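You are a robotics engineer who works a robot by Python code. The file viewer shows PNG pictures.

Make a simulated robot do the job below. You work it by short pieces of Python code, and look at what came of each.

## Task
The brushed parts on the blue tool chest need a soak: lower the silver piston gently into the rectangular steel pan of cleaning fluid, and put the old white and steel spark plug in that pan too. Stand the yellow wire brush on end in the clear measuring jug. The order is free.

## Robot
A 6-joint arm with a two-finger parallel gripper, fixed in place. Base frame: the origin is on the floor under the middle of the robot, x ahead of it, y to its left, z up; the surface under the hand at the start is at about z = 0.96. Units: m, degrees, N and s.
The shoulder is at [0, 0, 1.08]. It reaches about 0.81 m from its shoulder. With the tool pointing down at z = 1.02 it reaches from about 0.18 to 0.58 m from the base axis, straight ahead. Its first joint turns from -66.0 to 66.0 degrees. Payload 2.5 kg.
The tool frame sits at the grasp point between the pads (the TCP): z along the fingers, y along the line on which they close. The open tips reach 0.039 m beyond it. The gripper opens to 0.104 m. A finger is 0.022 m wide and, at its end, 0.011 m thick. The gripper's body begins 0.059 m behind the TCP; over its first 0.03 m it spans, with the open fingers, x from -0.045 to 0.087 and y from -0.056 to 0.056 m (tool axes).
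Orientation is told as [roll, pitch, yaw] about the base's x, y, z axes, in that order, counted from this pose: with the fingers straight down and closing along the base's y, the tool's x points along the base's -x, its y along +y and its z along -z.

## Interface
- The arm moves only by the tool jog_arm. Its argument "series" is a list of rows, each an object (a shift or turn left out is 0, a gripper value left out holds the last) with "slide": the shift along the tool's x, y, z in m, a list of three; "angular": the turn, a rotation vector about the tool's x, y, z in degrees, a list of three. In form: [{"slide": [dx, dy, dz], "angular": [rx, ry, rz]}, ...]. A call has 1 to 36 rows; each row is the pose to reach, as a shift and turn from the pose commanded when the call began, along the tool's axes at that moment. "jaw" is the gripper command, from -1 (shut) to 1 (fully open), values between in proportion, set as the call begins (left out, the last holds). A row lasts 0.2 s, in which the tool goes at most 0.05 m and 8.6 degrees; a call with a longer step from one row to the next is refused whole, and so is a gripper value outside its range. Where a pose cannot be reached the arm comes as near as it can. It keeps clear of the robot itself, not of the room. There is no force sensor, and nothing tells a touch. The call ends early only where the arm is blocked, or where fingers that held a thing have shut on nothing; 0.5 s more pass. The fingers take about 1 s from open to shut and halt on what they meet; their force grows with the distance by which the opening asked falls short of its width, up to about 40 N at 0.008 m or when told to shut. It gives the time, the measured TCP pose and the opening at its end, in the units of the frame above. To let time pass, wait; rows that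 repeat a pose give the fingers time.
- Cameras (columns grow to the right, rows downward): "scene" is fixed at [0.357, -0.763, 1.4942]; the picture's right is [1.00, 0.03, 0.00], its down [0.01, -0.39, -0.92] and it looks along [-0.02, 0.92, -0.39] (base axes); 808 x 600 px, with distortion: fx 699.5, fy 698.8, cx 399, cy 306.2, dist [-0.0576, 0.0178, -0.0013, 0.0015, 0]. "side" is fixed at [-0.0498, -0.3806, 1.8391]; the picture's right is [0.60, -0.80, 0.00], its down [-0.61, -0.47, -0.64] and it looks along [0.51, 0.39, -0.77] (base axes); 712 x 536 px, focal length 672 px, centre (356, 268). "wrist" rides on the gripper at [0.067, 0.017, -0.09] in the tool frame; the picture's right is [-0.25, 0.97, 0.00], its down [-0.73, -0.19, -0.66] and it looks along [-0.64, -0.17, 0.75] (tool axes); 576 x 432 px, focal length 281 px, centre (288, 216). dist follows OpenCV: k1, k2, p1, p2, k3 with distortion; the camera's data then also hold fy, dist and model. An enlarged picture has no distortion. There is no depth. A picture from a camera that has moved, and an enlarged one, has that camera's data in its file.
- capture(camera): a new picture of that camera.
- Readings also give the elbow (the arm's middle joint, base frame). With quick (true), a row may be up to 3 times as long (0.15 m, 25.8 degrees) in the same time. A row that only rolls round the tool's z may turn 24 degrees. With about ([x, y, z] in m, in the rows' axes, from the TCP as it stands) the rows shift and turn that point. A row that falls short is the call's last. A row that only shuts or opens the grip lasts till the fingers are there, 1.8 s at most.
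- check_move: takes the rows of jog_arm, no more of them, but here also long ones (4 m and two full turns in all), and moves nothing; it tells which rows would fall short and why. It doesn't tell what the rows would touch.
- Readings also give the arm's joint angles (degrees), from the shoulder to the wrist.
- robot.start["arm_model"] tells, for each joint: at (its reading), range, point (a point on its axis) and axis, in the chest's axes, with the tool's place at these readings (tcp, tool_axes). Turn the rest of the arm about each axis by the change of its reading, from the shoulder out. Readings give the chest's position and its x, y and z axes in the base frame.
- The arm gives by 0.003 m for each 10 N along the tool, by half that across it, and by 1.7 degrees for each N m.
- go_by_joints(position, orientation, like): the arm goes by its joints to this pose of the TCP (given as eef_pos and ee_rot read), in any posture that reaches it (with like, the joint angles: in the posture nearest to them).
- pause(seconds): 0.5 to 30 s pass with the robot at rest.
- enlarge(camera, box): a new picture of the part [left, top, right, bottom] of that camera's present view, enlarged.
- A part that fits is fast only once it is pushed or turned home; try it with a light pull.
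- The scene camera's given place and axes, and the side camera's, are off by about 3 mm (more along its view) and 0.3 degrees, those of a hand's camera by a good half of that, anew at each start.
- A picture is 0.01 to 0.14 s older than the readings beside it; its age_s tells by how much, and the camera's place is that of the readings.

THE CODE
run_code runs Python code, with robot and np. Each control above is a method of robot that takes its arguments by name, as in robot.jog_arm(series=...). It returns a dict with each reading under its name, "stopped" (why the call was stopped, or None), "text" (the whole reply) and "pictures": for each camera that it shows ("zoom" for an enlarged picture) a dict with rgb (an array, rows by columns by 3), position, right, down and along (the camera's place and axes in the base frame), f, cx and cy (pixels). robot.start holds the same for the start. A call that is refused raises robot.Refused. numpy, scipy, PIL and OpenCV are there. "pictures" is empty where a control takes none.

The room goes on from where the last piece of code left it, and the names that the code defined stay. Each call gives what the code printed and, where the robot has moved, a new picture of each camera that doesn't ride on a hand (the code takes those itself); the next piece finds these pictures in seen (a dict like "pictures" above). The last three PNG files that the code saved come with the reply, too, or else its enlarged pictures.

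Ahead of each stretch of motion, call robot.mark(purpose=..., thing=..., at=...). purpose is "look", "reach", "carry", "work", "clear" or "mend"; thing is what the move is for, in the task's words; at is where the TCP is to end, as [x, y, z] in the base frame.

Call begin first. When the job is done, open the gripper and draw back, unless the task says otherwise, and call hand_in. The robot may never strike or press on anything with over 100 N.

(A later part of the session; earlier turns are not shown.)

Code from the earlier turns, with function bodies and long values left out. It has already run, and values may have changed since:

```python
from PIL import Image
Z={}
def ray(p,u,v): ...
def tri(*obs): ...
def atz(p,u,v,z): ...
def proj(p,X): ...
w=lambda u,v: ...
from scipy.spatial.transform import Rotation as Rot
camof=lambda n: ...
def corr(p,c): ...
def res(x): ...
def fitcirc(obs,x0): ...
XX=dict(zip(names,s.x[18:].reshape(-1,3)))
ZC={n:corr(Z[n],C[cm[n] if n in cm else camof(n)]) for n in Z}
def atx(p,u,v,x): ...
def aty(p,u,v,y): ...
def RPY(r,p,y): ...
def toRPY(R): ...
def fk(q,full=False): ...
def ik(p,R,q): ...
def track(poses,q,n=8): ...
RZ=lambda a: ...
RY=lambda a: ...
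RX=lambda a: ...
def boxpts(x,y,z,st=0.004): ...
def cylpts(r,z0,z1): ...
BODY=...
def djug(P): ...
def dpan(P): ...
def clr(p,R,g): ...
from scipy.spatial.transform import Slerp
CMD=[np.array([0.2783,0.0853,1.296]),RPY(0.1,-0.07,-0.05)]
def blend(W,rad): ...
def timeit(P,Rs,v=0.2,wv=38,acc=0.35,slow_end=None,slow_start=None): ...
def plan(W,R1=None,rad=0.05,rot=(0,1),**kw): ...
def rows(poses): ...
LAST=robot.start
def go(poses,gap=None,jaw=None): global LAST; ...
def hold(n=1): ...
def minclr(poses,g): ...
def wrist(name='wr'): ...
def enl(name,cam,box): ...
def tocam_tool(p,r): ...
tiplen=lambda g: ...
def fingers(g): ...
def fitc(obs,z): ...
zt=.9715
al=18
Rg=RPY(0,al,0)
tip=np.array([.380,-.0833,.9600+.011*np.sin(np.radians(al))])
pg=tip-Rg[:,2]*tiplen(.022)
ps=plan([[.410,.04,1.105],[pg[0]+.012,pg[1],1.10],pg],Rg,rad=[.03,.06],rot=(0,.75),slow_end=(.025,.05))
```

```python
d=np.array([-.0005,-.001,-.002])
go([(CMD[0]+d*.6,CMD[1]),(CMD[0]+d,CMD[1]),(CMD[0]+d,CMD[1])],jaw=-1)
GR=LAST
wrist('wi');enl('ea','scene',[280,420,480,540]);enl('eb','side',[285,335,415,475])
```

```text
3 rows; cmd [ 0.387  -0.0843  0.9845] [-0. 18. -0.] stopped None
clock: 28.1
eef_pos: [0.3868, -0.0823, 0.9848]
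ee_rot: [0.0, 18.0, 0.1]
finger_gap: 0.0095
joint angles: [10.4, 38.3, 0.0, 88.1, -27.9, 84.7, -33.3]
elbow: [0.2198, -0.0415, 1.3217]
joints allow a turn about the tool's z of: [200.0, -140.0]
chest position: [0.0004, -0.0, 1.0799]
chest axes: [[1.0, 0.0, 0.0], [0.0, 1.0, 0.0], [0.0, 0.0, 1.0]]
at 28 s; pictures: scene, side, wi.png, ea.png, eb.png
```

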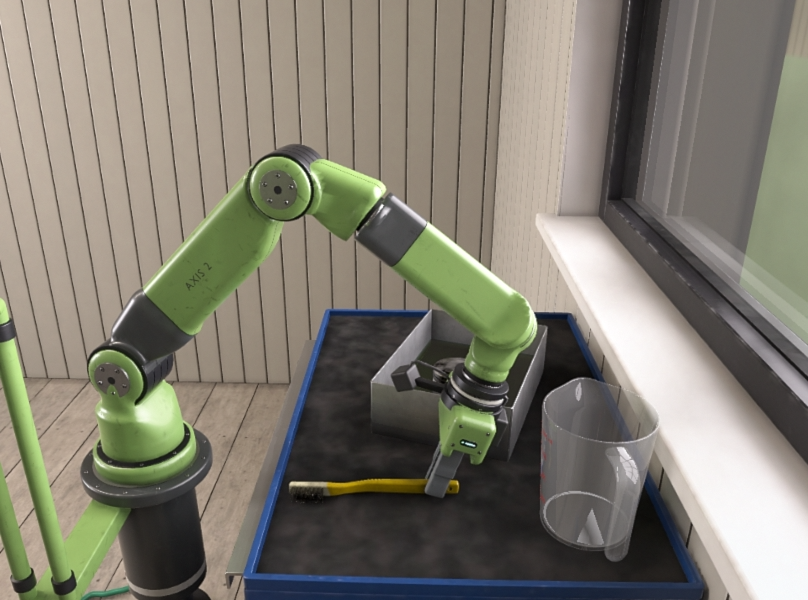

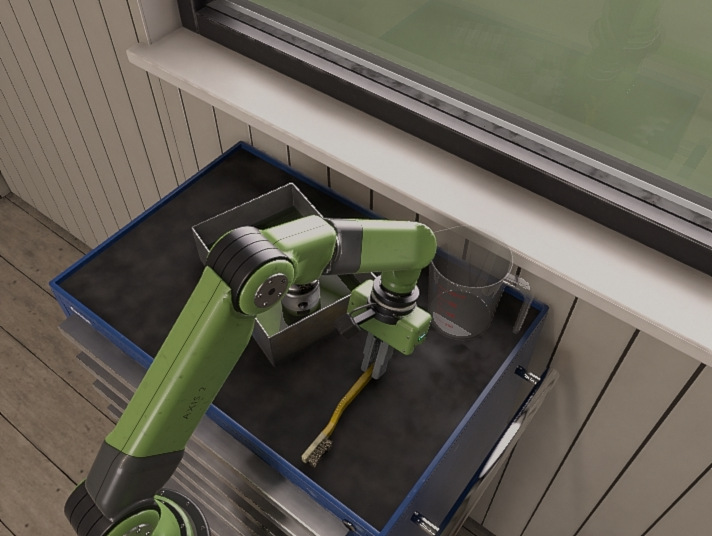

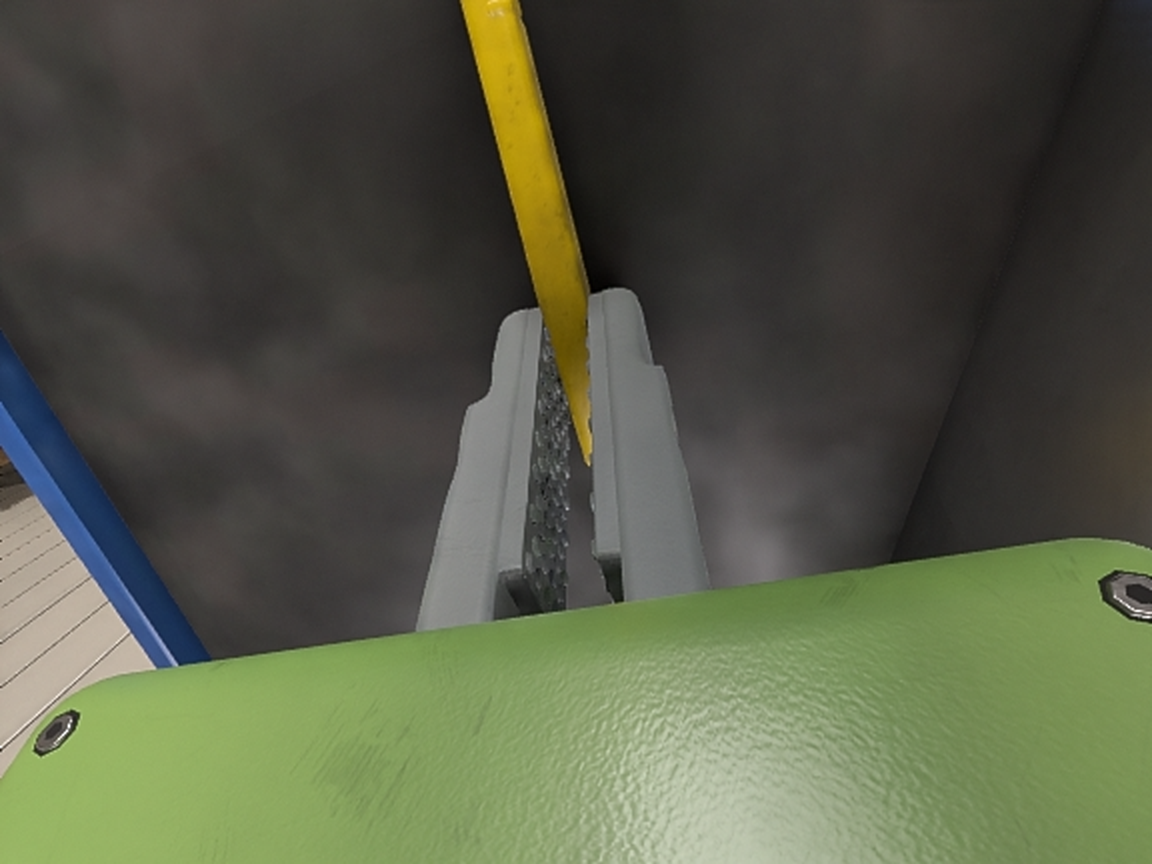

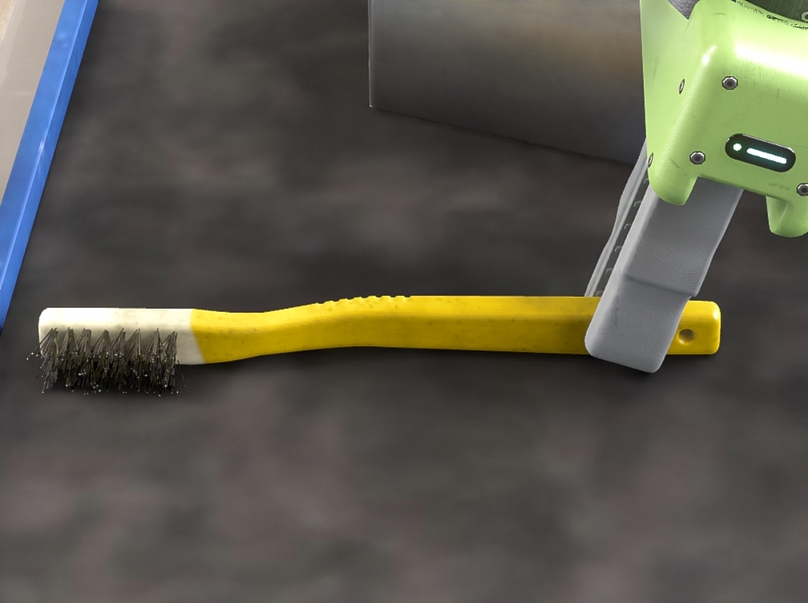

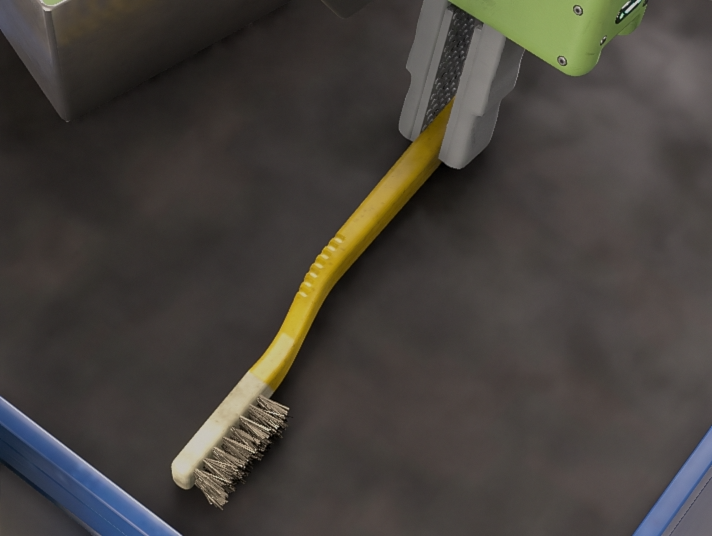

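```python
pG=np.array(GR['eef_pos']);RG=RPY(*GR['ee_rot'])
BW=np.vstack([boxpts((.21,.265),(-.097,-.088),(.959,.9735),.002),boxpts((.208,.254),(-.114,-.097),(.959,.9735),.002),boxpts((.265,.30),(-.094,-.082),(.959,.9725),.002),boxpts((.30,.411),(-.0875,-.078),(.959,.9725),.002)])
BT=(BW-pG)@RG;headT=RG.T@(np.array([.21,-.0925,.966])-pG)
print('jug top',fitcirc([('sc3',234,130),('sc3',280,187),('sc3',350,213),('sc3',440,223),('sc3',520,204),('sc3',548,165),('sc3',500,103),('sd3',190,232),('sd3',255,282),('sd3',340,297),('sd3',420,281),('sd3',470,238),('sd3',482,190),('w3',225,244),('w3',160,257),('w3',140,350),('w3',200,386)],[.55,-.13,1.1,.06]))
JUG=np.array([.5512,-.1297])
yw=-35;M=RZ(yw)@RY(18)@RY(-90);Rr=M@RG
hb=np.r_[JUG,.9585+.004+.0035]+RZ(yw)@np.array([.002,-.006,0])
pr=hb-Rr@headT;B=BT@Rr.T+pr
print(pr,toRPY(Rr),'brush-jug',djug(B),'zmin',B[:,2].min(),clr(pr,Rr,.0095),clr(pr,Rr,.024))
pa_=pr+[0,0,.16]
def plan_pt(W,R1,pt,rad,rot,**kw):
    H=blend([CMD[0]+CMD[1]@pt]+list(W),rad);L=np.r_[0,np.cumsum(np.linalg.norm(np.diff(H,axis=0),axis=1))];L/=L[-1]
    u=np.clip((L-rot[0])/(rot[1]-rot[0]),0,1);u=np.clip(.5*u+.5*u*u*(3-2*u),0,1)
    Rs=Slerp([0,1],Rot.from_matrix([CMD[1],R1]))(u);return timeit(H-Rs.apply(pt),Rs,**kw)
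h0=CMD[0]+CMD[1]@headT
ps=plan_pt([h0+[0,0,.06],[.36,-.11,1.145],hb+[0,0,.165]],Rr,headT,[.045,.12],(.04,1),acc=.3,slow_start=(.01,.06))
print(len(ps),minclr(ps,.01),robot.check_move(series=rows(ps))['text'])
q=np.array(LAST['joint angles'])
for p,R in ps:
    q,e=ik(p,R,q);B=BT@R.T+p;print(p.round(3),(p+R@headT).round(3),q.round(0),round(e,2),round(djug(B),3),round(dpan(B),3))
```

```text
jug top (array([ 0.5526, -0.1296,  1.1036,  0.0591]), np.float64(0.0014891350771385065))
[ 0.5854 -0.1485  1.14  ] [ -0.1618 -53.9999 -34.8382] brush-jug 0.003941998664261838 zmin 0.9619347680067851 {'jugB': np.float64(0.0201), 'jugF': np.float64(0.015), 'panB': np.float64(0.0825), 'panF': np.float64(0.166), 'zmin': np.float64(1.1181), 'xmax': np.float64(0.614)} {'jugB': np.float64(0.0201), 'jugF': np.float64(0.0126), 'panB': np.float64(0.0825), 'panF': np.float64(0.1651), 'zmin': np.float64(1.1166), 'xmax': np.float64(0.62)}
16 {'jugB': 0.032, 'jugF': 0.0522, 'panB': 0.0219, 'panF': 0.0608, 'zmin': 0.966, 'xmax': 0.614} every row is in reach
[ 0.387 -0.084  0.99 ] [ 0.21  -0.094  0.972] [ 11.  38.   0.  88. -28.  86. -34.] 0.0 0.095 0.077
[ 0.387 -0.085  1.005] [ 0.21  -0.094  0.986] [ 11.  36.   0.  87. -29.  88. -35.] 0.0 0.094 0.078
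[ 0.389 -0.087  1.031] [ 0.213 -0.095  1.005] [ 11.  34.   0.  86. -30.  91. -35.] 0.0 0.089 0.08
[ 0.398 -0.092  1.066] [ 0.224 -0.096  1.03 ] [ 11.  31.   0.  82. -32.  95. -36.] 0.0 0.075 0.083
[ 0.415 -0.099  1.102] [ 0.244 -0.098  1.052] [ 12.  29.   0.  76. -34.  98. -36.] 0.0 0.053 0.094
[ 0.433 -0.107  1.136] [ 0.267 -0.1    1.071] [ 12.  28.   0.  70. -35. 100. -35.] 0.0 0.034 0.117
[ 0.449 -0.114  1.172] [ 0.291 -0.103  1.09 ] [ 12.  28.   0.  64. -36. 102. -33.] 0.0 0.054 0.132
[ 0.465 -0.121  1.207] [ 0.318 -0.106  1.107] [ 12.  27.   0.  58. -37. 101. -30.] 0.0 0.078 0.141
[ 0.48  -0.128  1.237] [ 0.347 -0.109  1.12 ] [ 12.  27.   0.  54. -38.  99. -26.] 0.0 0.089 0.142
[ 0.494 -0.133  1.262] [ 0.377 -0.113  1.129] [ 11.  26.   0.  51. -38.  95. -20.] 0.0 0.088 0.143
[ 0.509 -0.138  1.281] [ 0.408 -0.117  1.135] [ 11.  26.   0.  51. -38.  88. -13.] 0.0 0.077 0.142
[ 0.524 -0.141  1.294] [ 0.443 -0.121  1.137] [ 10.  25.   0.  52. -38.  80.  -5.] 0.0 0.052 0.139
[ 0.543 -0.144  1.302] [ 0.481 -0.126  1.136] [  8.  25.   0.  53. -40.  71.   5.] 0.0 0.029 0.14
[ 0.563 -0.146  1.305] [ 0.516 -0.131  1.134] [  7.  27.   0.  53. -43.  65.  13.] 0.0 0.028 0.145
[ 0.579 -0.148  1.305] [ 0.541 -0.135  1.132] [  7.  29.   0.  51. -45.  63.  18.] 0.0 0.036 0.155
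[ 0.585 -0.148  1.305] [ 0.549 -0.136  1.131] [  7.  30.   0.  49. -46.  63.  18.] 0.0 0.038 0.159
at 28 s; pictures: scene, side
```

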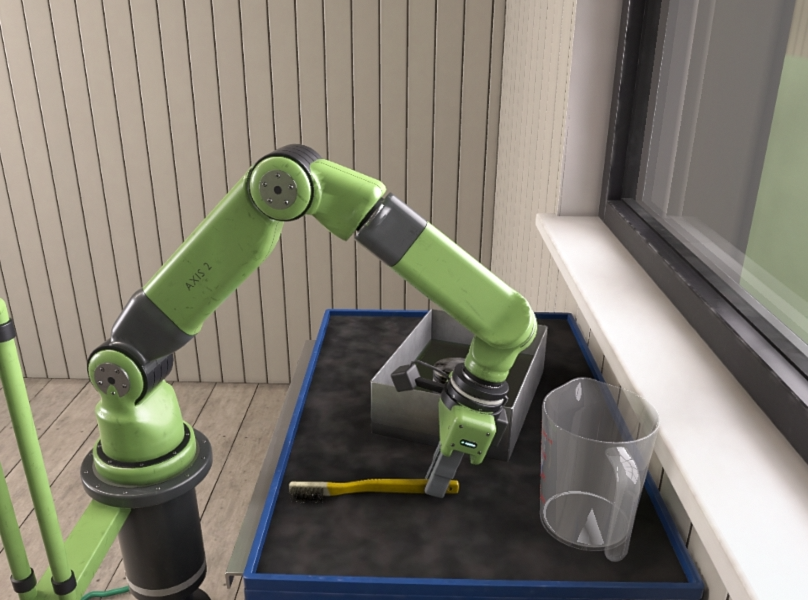

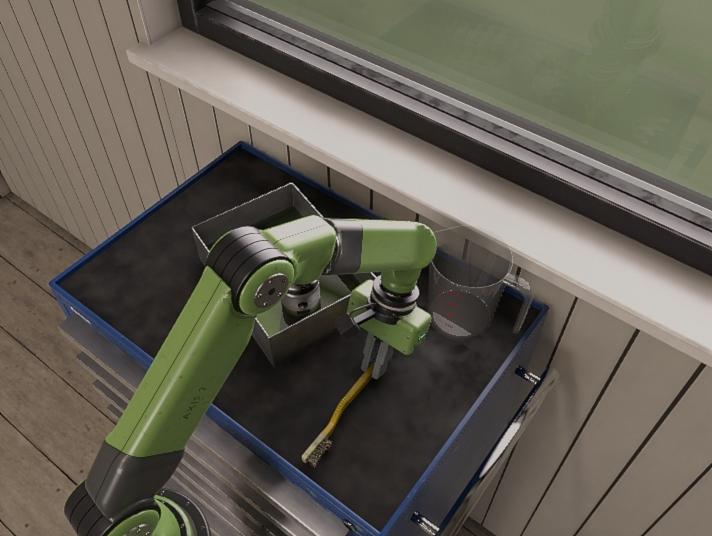

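```python
robot.mark(purpose='carry',thing='yellow wire brush',at=[float(x) for x in pr])
go(ps)
wrist('wj');enl('ea','scene',[480,200,760,580]);enl('eb','side',[400,100,620,350])
from PIL import ImageDraw
def overlay(n,P,col=(255,0,0)):
    im=Image.fromarray(Z[n]['rgb']);dr=ImageDraw.Draw(im)
    for u,v in proj(ZC[n],P):dr.ellipse([u-1,v-1,u+1,v+1],fill=col)
    im.save(n+'.png')
KP=(np.array([[x,y,z] for x in(.21,.255) for y in(-.097,-.088) for z in(.959,.9735)]+[[.411,y,z] for y in(-.0875,-.078) for z in(.959,.9725)])-pG)@RG
pc=np.array(LAST['eef_pos']);Rc=RPY(*LAST['ee_rot'])
for n in('ea','eb'):overlay(n,KP@Rc.T+pc)
```

```text
16 rows; cmd [ 0.5854 -0.1485  1.305 ] [ -0.2 -54.  -34.8] stopped None
clock: 31.8
eef_pos: [0.5848, -0.148, 1.304]
ee_rot: [-0.3, -53.9, -34.7]
finger_gap: 0.0091
joint angles: [6.6, 30.4, 0.0, 49.1, -45.4, 62.9, 18.2]
elbow: [0.1888, -0.0232, 1.3512]
joints allow a turn about the tool's z of: [150.0, -190.0]
chest position: [0.0004, -0.0, 1.0799]
chest axes: [[1.0, 0.0, 0.0], [0.0, 1.0, 0.0], [0.0, 0.0, 1.0]]
at 32 s; pictures: scene, side, wj.png, ea.png, eb.png
```

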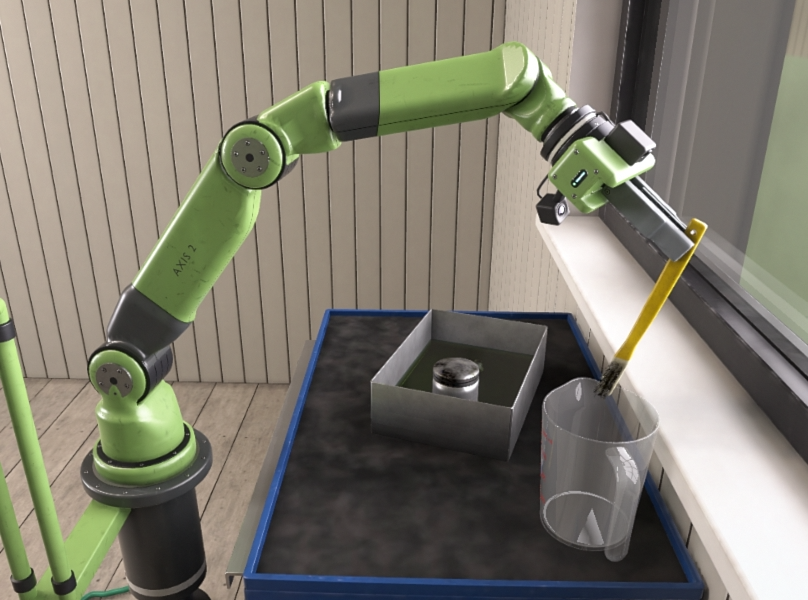

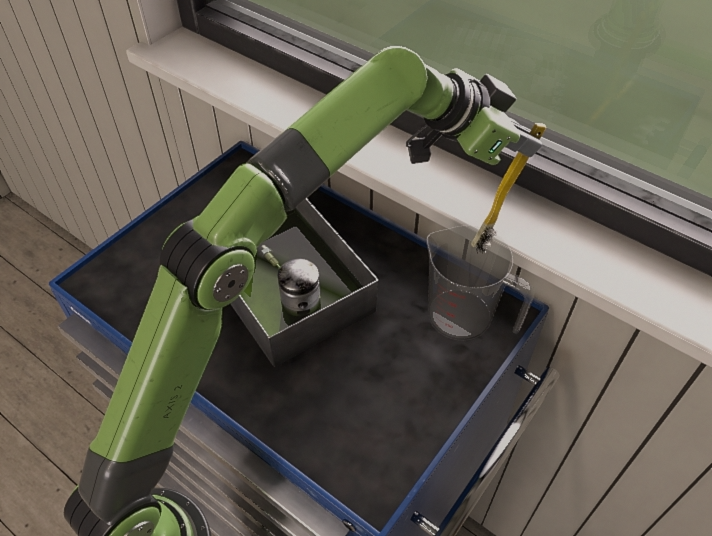

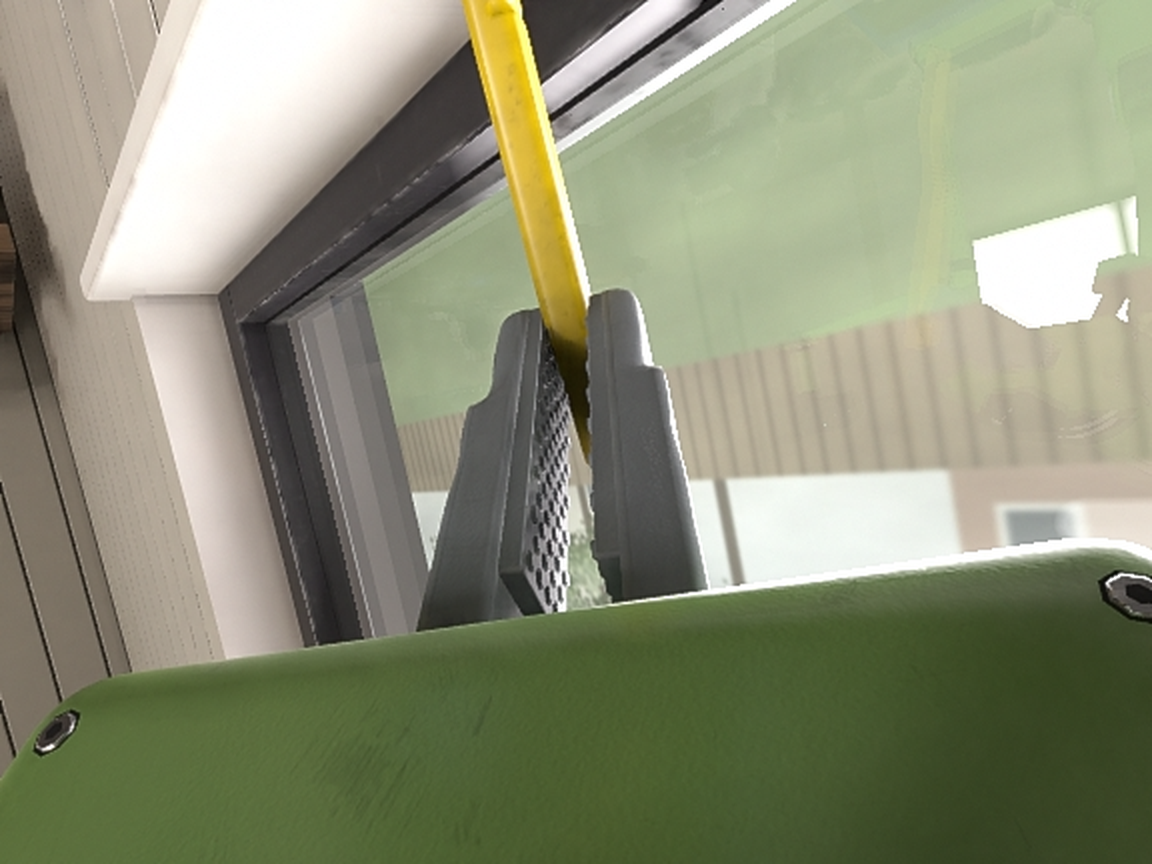

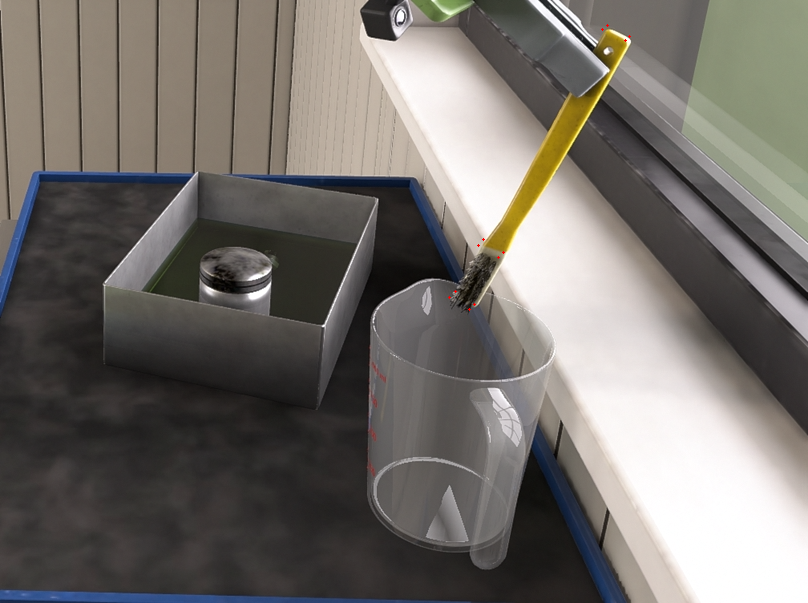

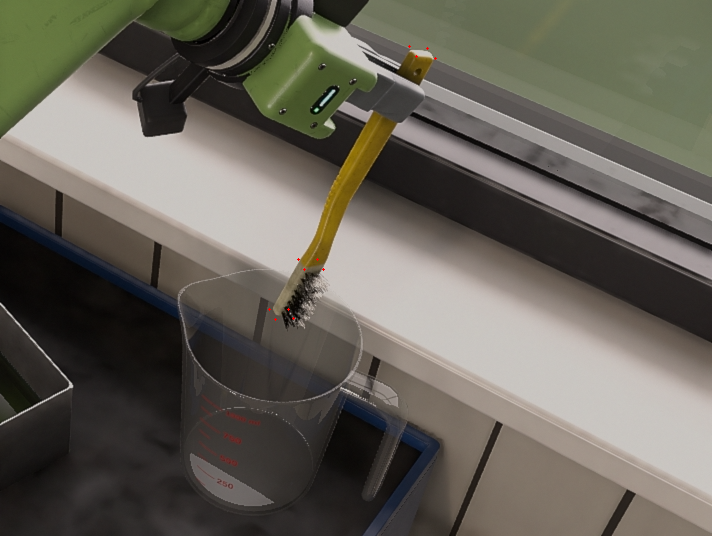

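```python
ps=plan([pr+[0,0,-.0005]],v=.15,acc=.3,slow_end=(.018,.025))
Bd=BODY@Rr.T+pr;print('spout',np.linalg.norm(Bd-XX['spout'],axis=1).min(),minclr(ps,.01),robot.check_move(series=rows(ps))['text'])
robot.mark(purpose='carry',thing='yellow wire brush',at=[float(x) for x in pr])
go(ps)
wrist('wk');enl('ea','scene',[500,340,740,570]);enl('eb','side',[400,190,580,345])
```

```text
spout 0.03331860207560584 {'jugB': 0.0198, 'jugF': 0.0144, 'panB': 0.0821, 'panF': 0.1655, 'zmin': 1.1176, 'xmax': 0.614} every row is in reach
11 rows; cmd [ 0.5854 -0.1485  1.1395] [ -0.2 -54.  -34.8] stopped None
clock: 34.3
eef_pos: [0.5848, -0.1473, 1.14]
ee_rot: [-0.2, -53.7, -34.7]
finger_gap: 0.0091
joint angles: [6.5, 31.0, 0.0, 83.2, -65.2, 31.5, 63.5]
elbow: [0.1901, -0.0247, 1.3491]
joints allow a turn about the tool's z of: [110.0, -230.0]
chest position: [0.0004, -0.0, 1.0799]
chest axes: [[1.0, 0.0, 0.0], [0.0, 1.0, 0.0], [0.0, 0.0, 1.0]]
at 34 s; pictures: scene, side, wk.png, ea.png, eb.png
```

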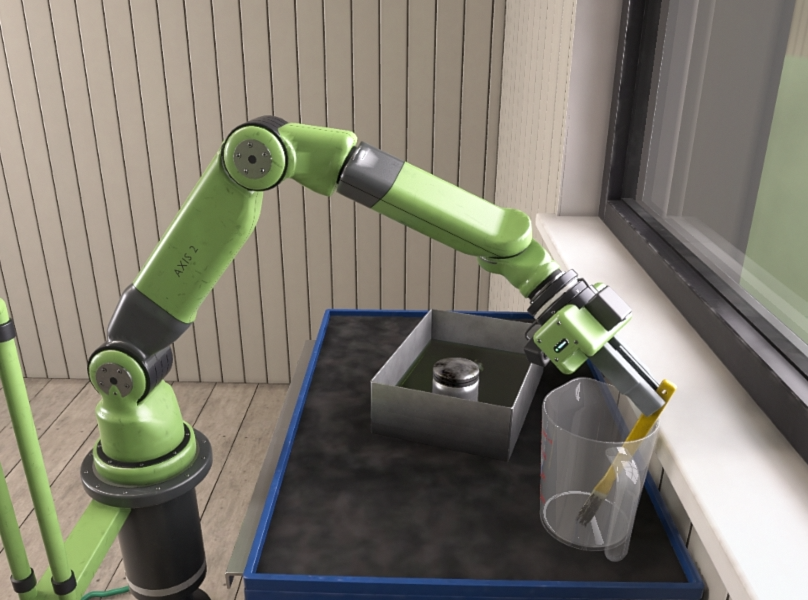

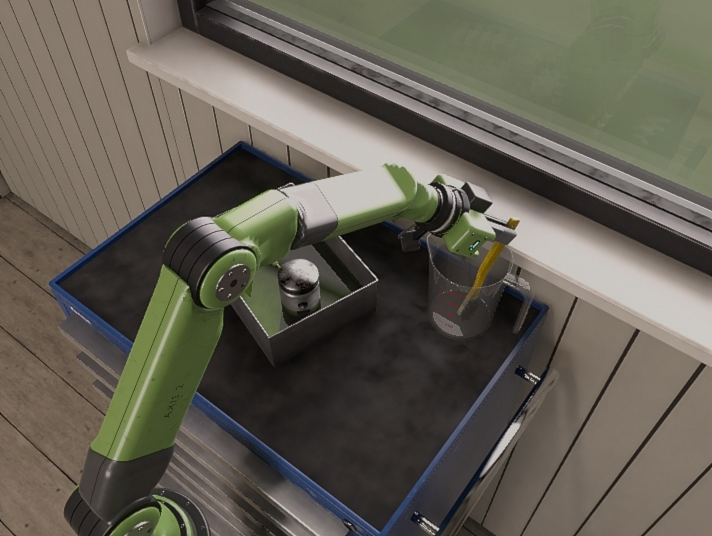

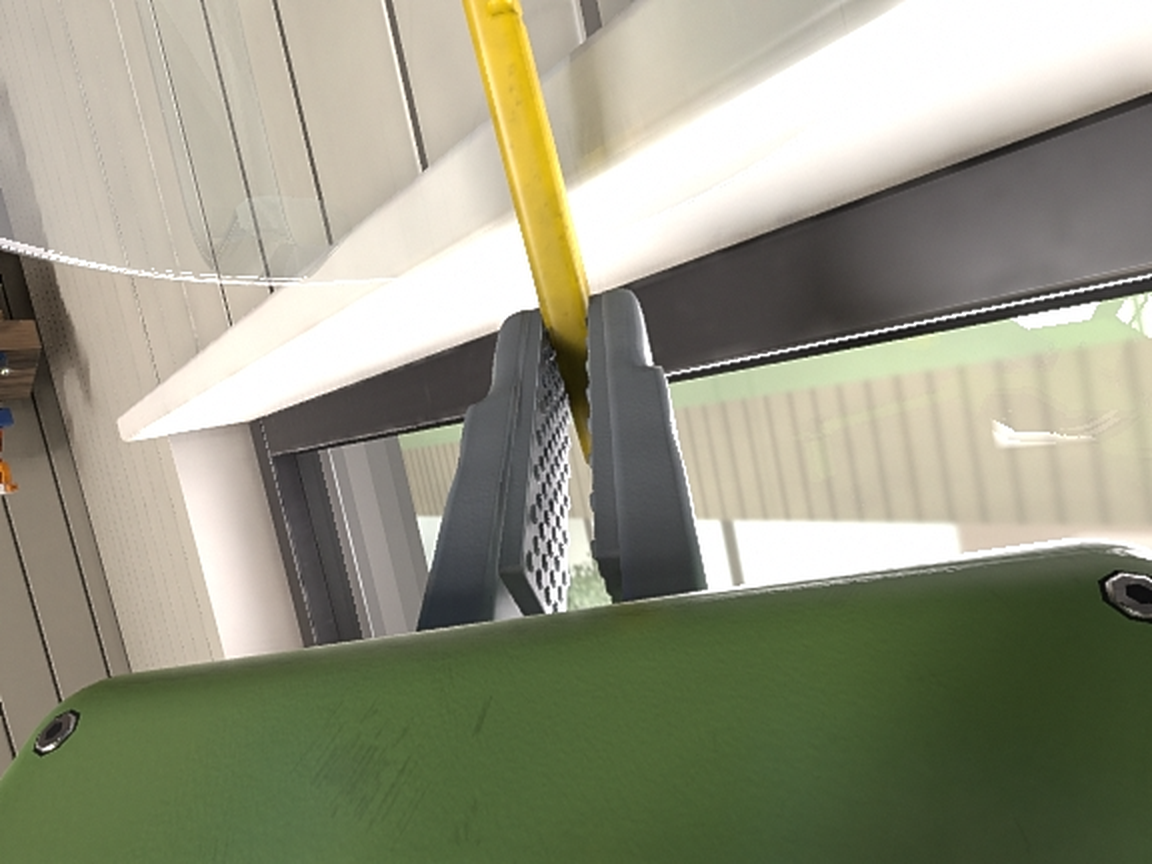

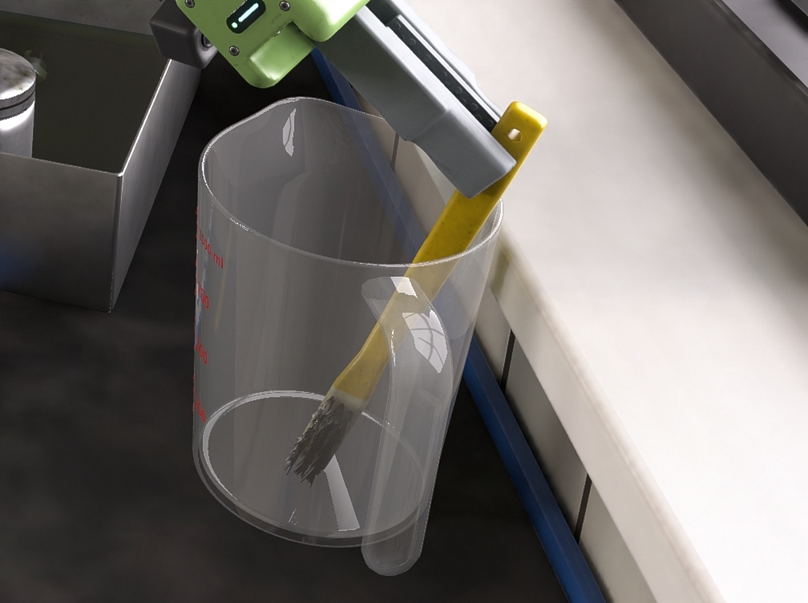

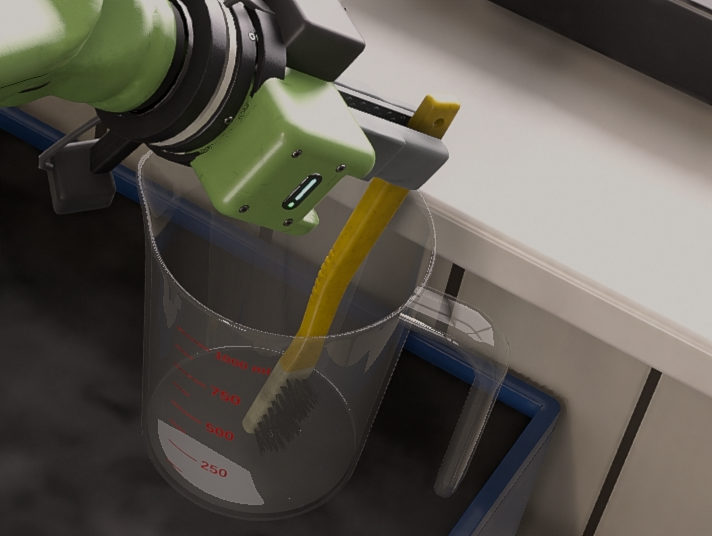

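```python
print([float(clr(CMD[0],CMD[1],g)['jugF']) for g in(.01,.03,.05,.07,.104)])
end=CMD[0]-CMD[1][:,2]*.10+[0,0,.07]
ps=hold(2)+plan([CMD[0]-CMD[1][:,2]*.04+[0,0,.008],end],rad=.03)
print(end,minclr(ps,.104),robot.check_move(series=rows(ps))['text'])
robot.mark(purpose='clear',thing='yellow wire brush',at=[float(x) for x in end])
go(ps,jaw=1)
enl('ea','scene',[500,340,740,570]);enl('eb','side',[400,190,580,345]);enl('ec','side',[180,170,400,380])
```

```text
[0.0144, 0.0114, 0.0094, 0.0104, 0.017]
[ 0.5191 -0.102   1.2682] {'jugB': 0.0198, 'jugF': 0.017, 'panB': 0.0821, 'panF': 0.1649, 'zmin': 1.1075, 'xmax': 0.653} every row is in reach
9 rows; cmd [ 0.5191 -0.102   1.2682] [ -0.2 -54.  -34.8] stopped None
clock: 37.3
eef_pos: [0.5188, -0.1019, 1.2682]
ee_rot: [0.0, -53.8, -34.8]
finger_gap: 0.1041
joint angles: [0.8, 14.6, 0.0, 81.4, -54.4, 50.5, 40.9]
elbow: [0.1122, -0.0001, 1.3919]
joints allow a turn about the tool's z of: [130.0, -210.0]
chest position: [0.0004, -0.0, 1.0799]
chest axes: [[1.0, 0.0, 0.0], [0.0, 1.0, 0.0], [0.0, 0.0, 1.0]]
at 37 s; pictures: scene, side, ea.png, eb.png, ec.png
```

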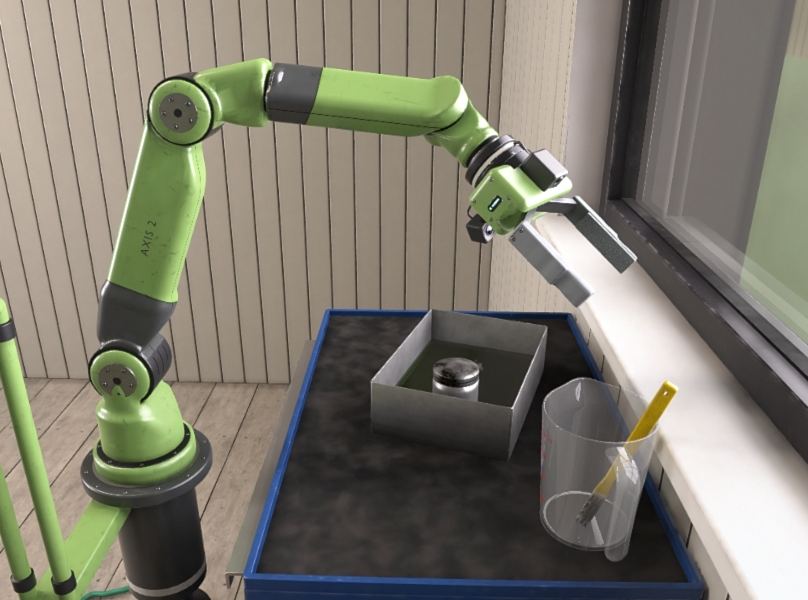

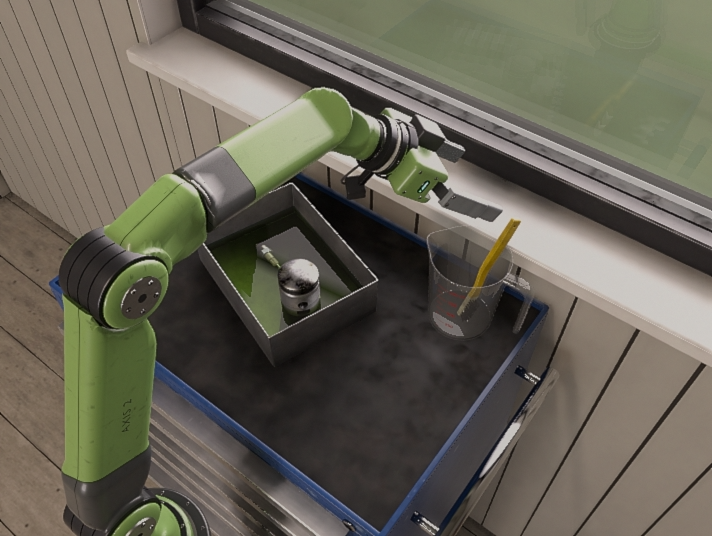

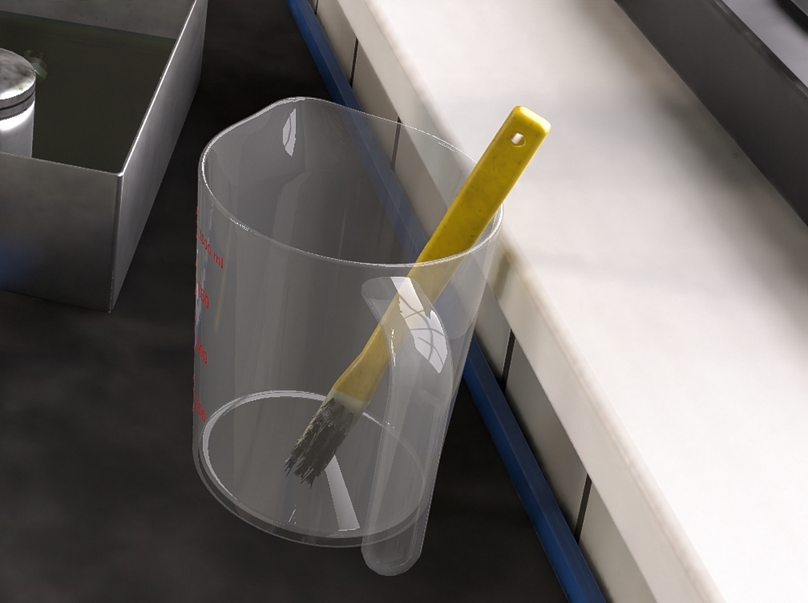

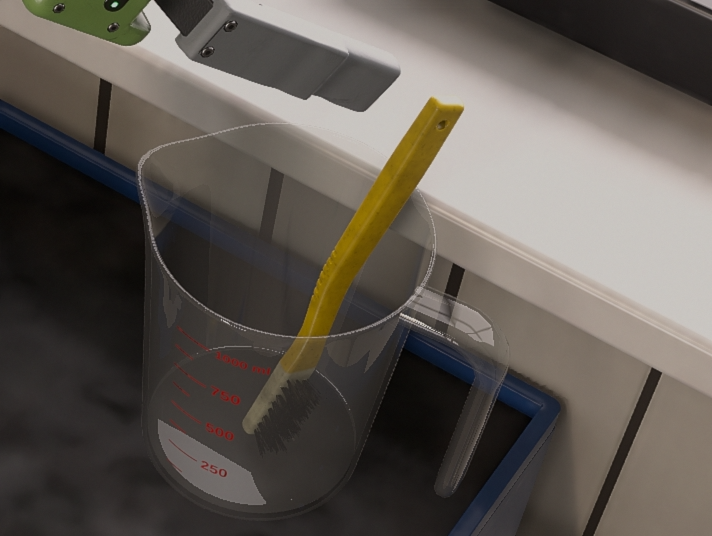

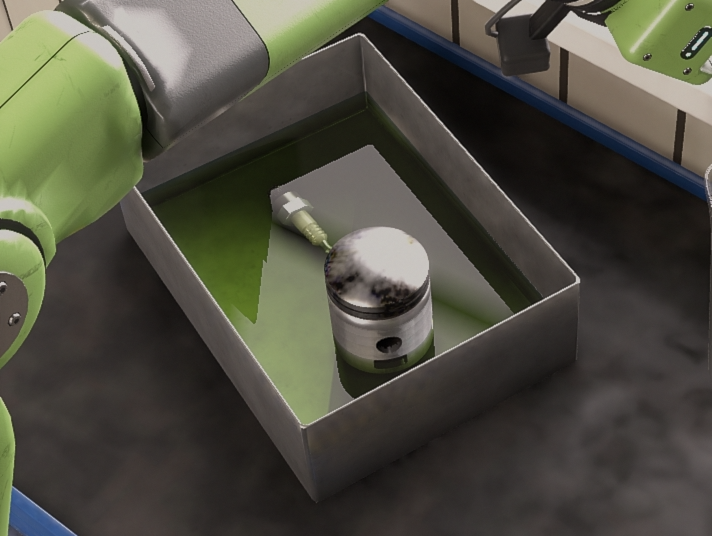

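```python
import time
a=Z['ea']['rgb'].astype(int);time.sleep(2);b=enl('ef','scene',[500,340,740,570])['rgb'].astype(int)
for im in(a,b):
    m=(im[...,0]>120)&(im[...,2]<50)&(im[...,1]<im[...,0]);print(np.argwhere(m).mean(0),m.sum())
```

```text
[189.4008 484.0141] 6018
[189.458  483.9726] 6022
at 37 s; pictures: ef.png
```

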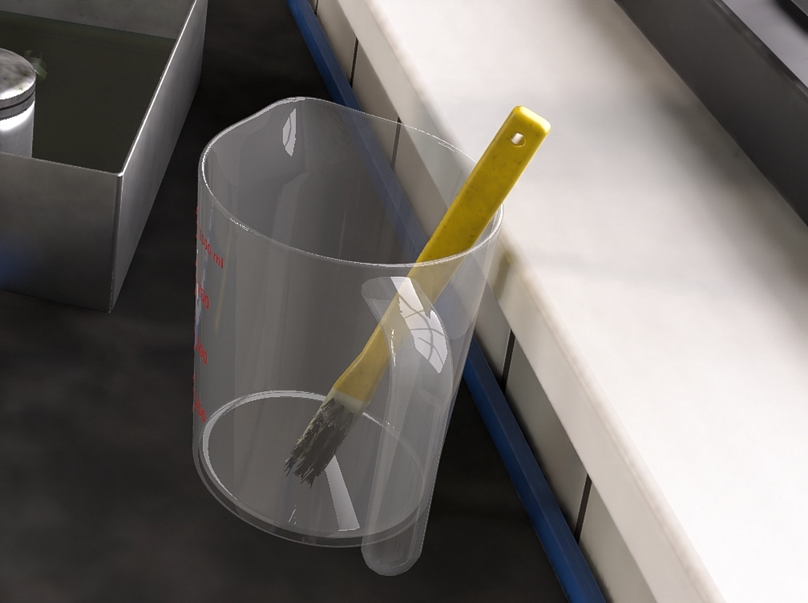

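Request:
hand_in()

```text
Handed in.
```

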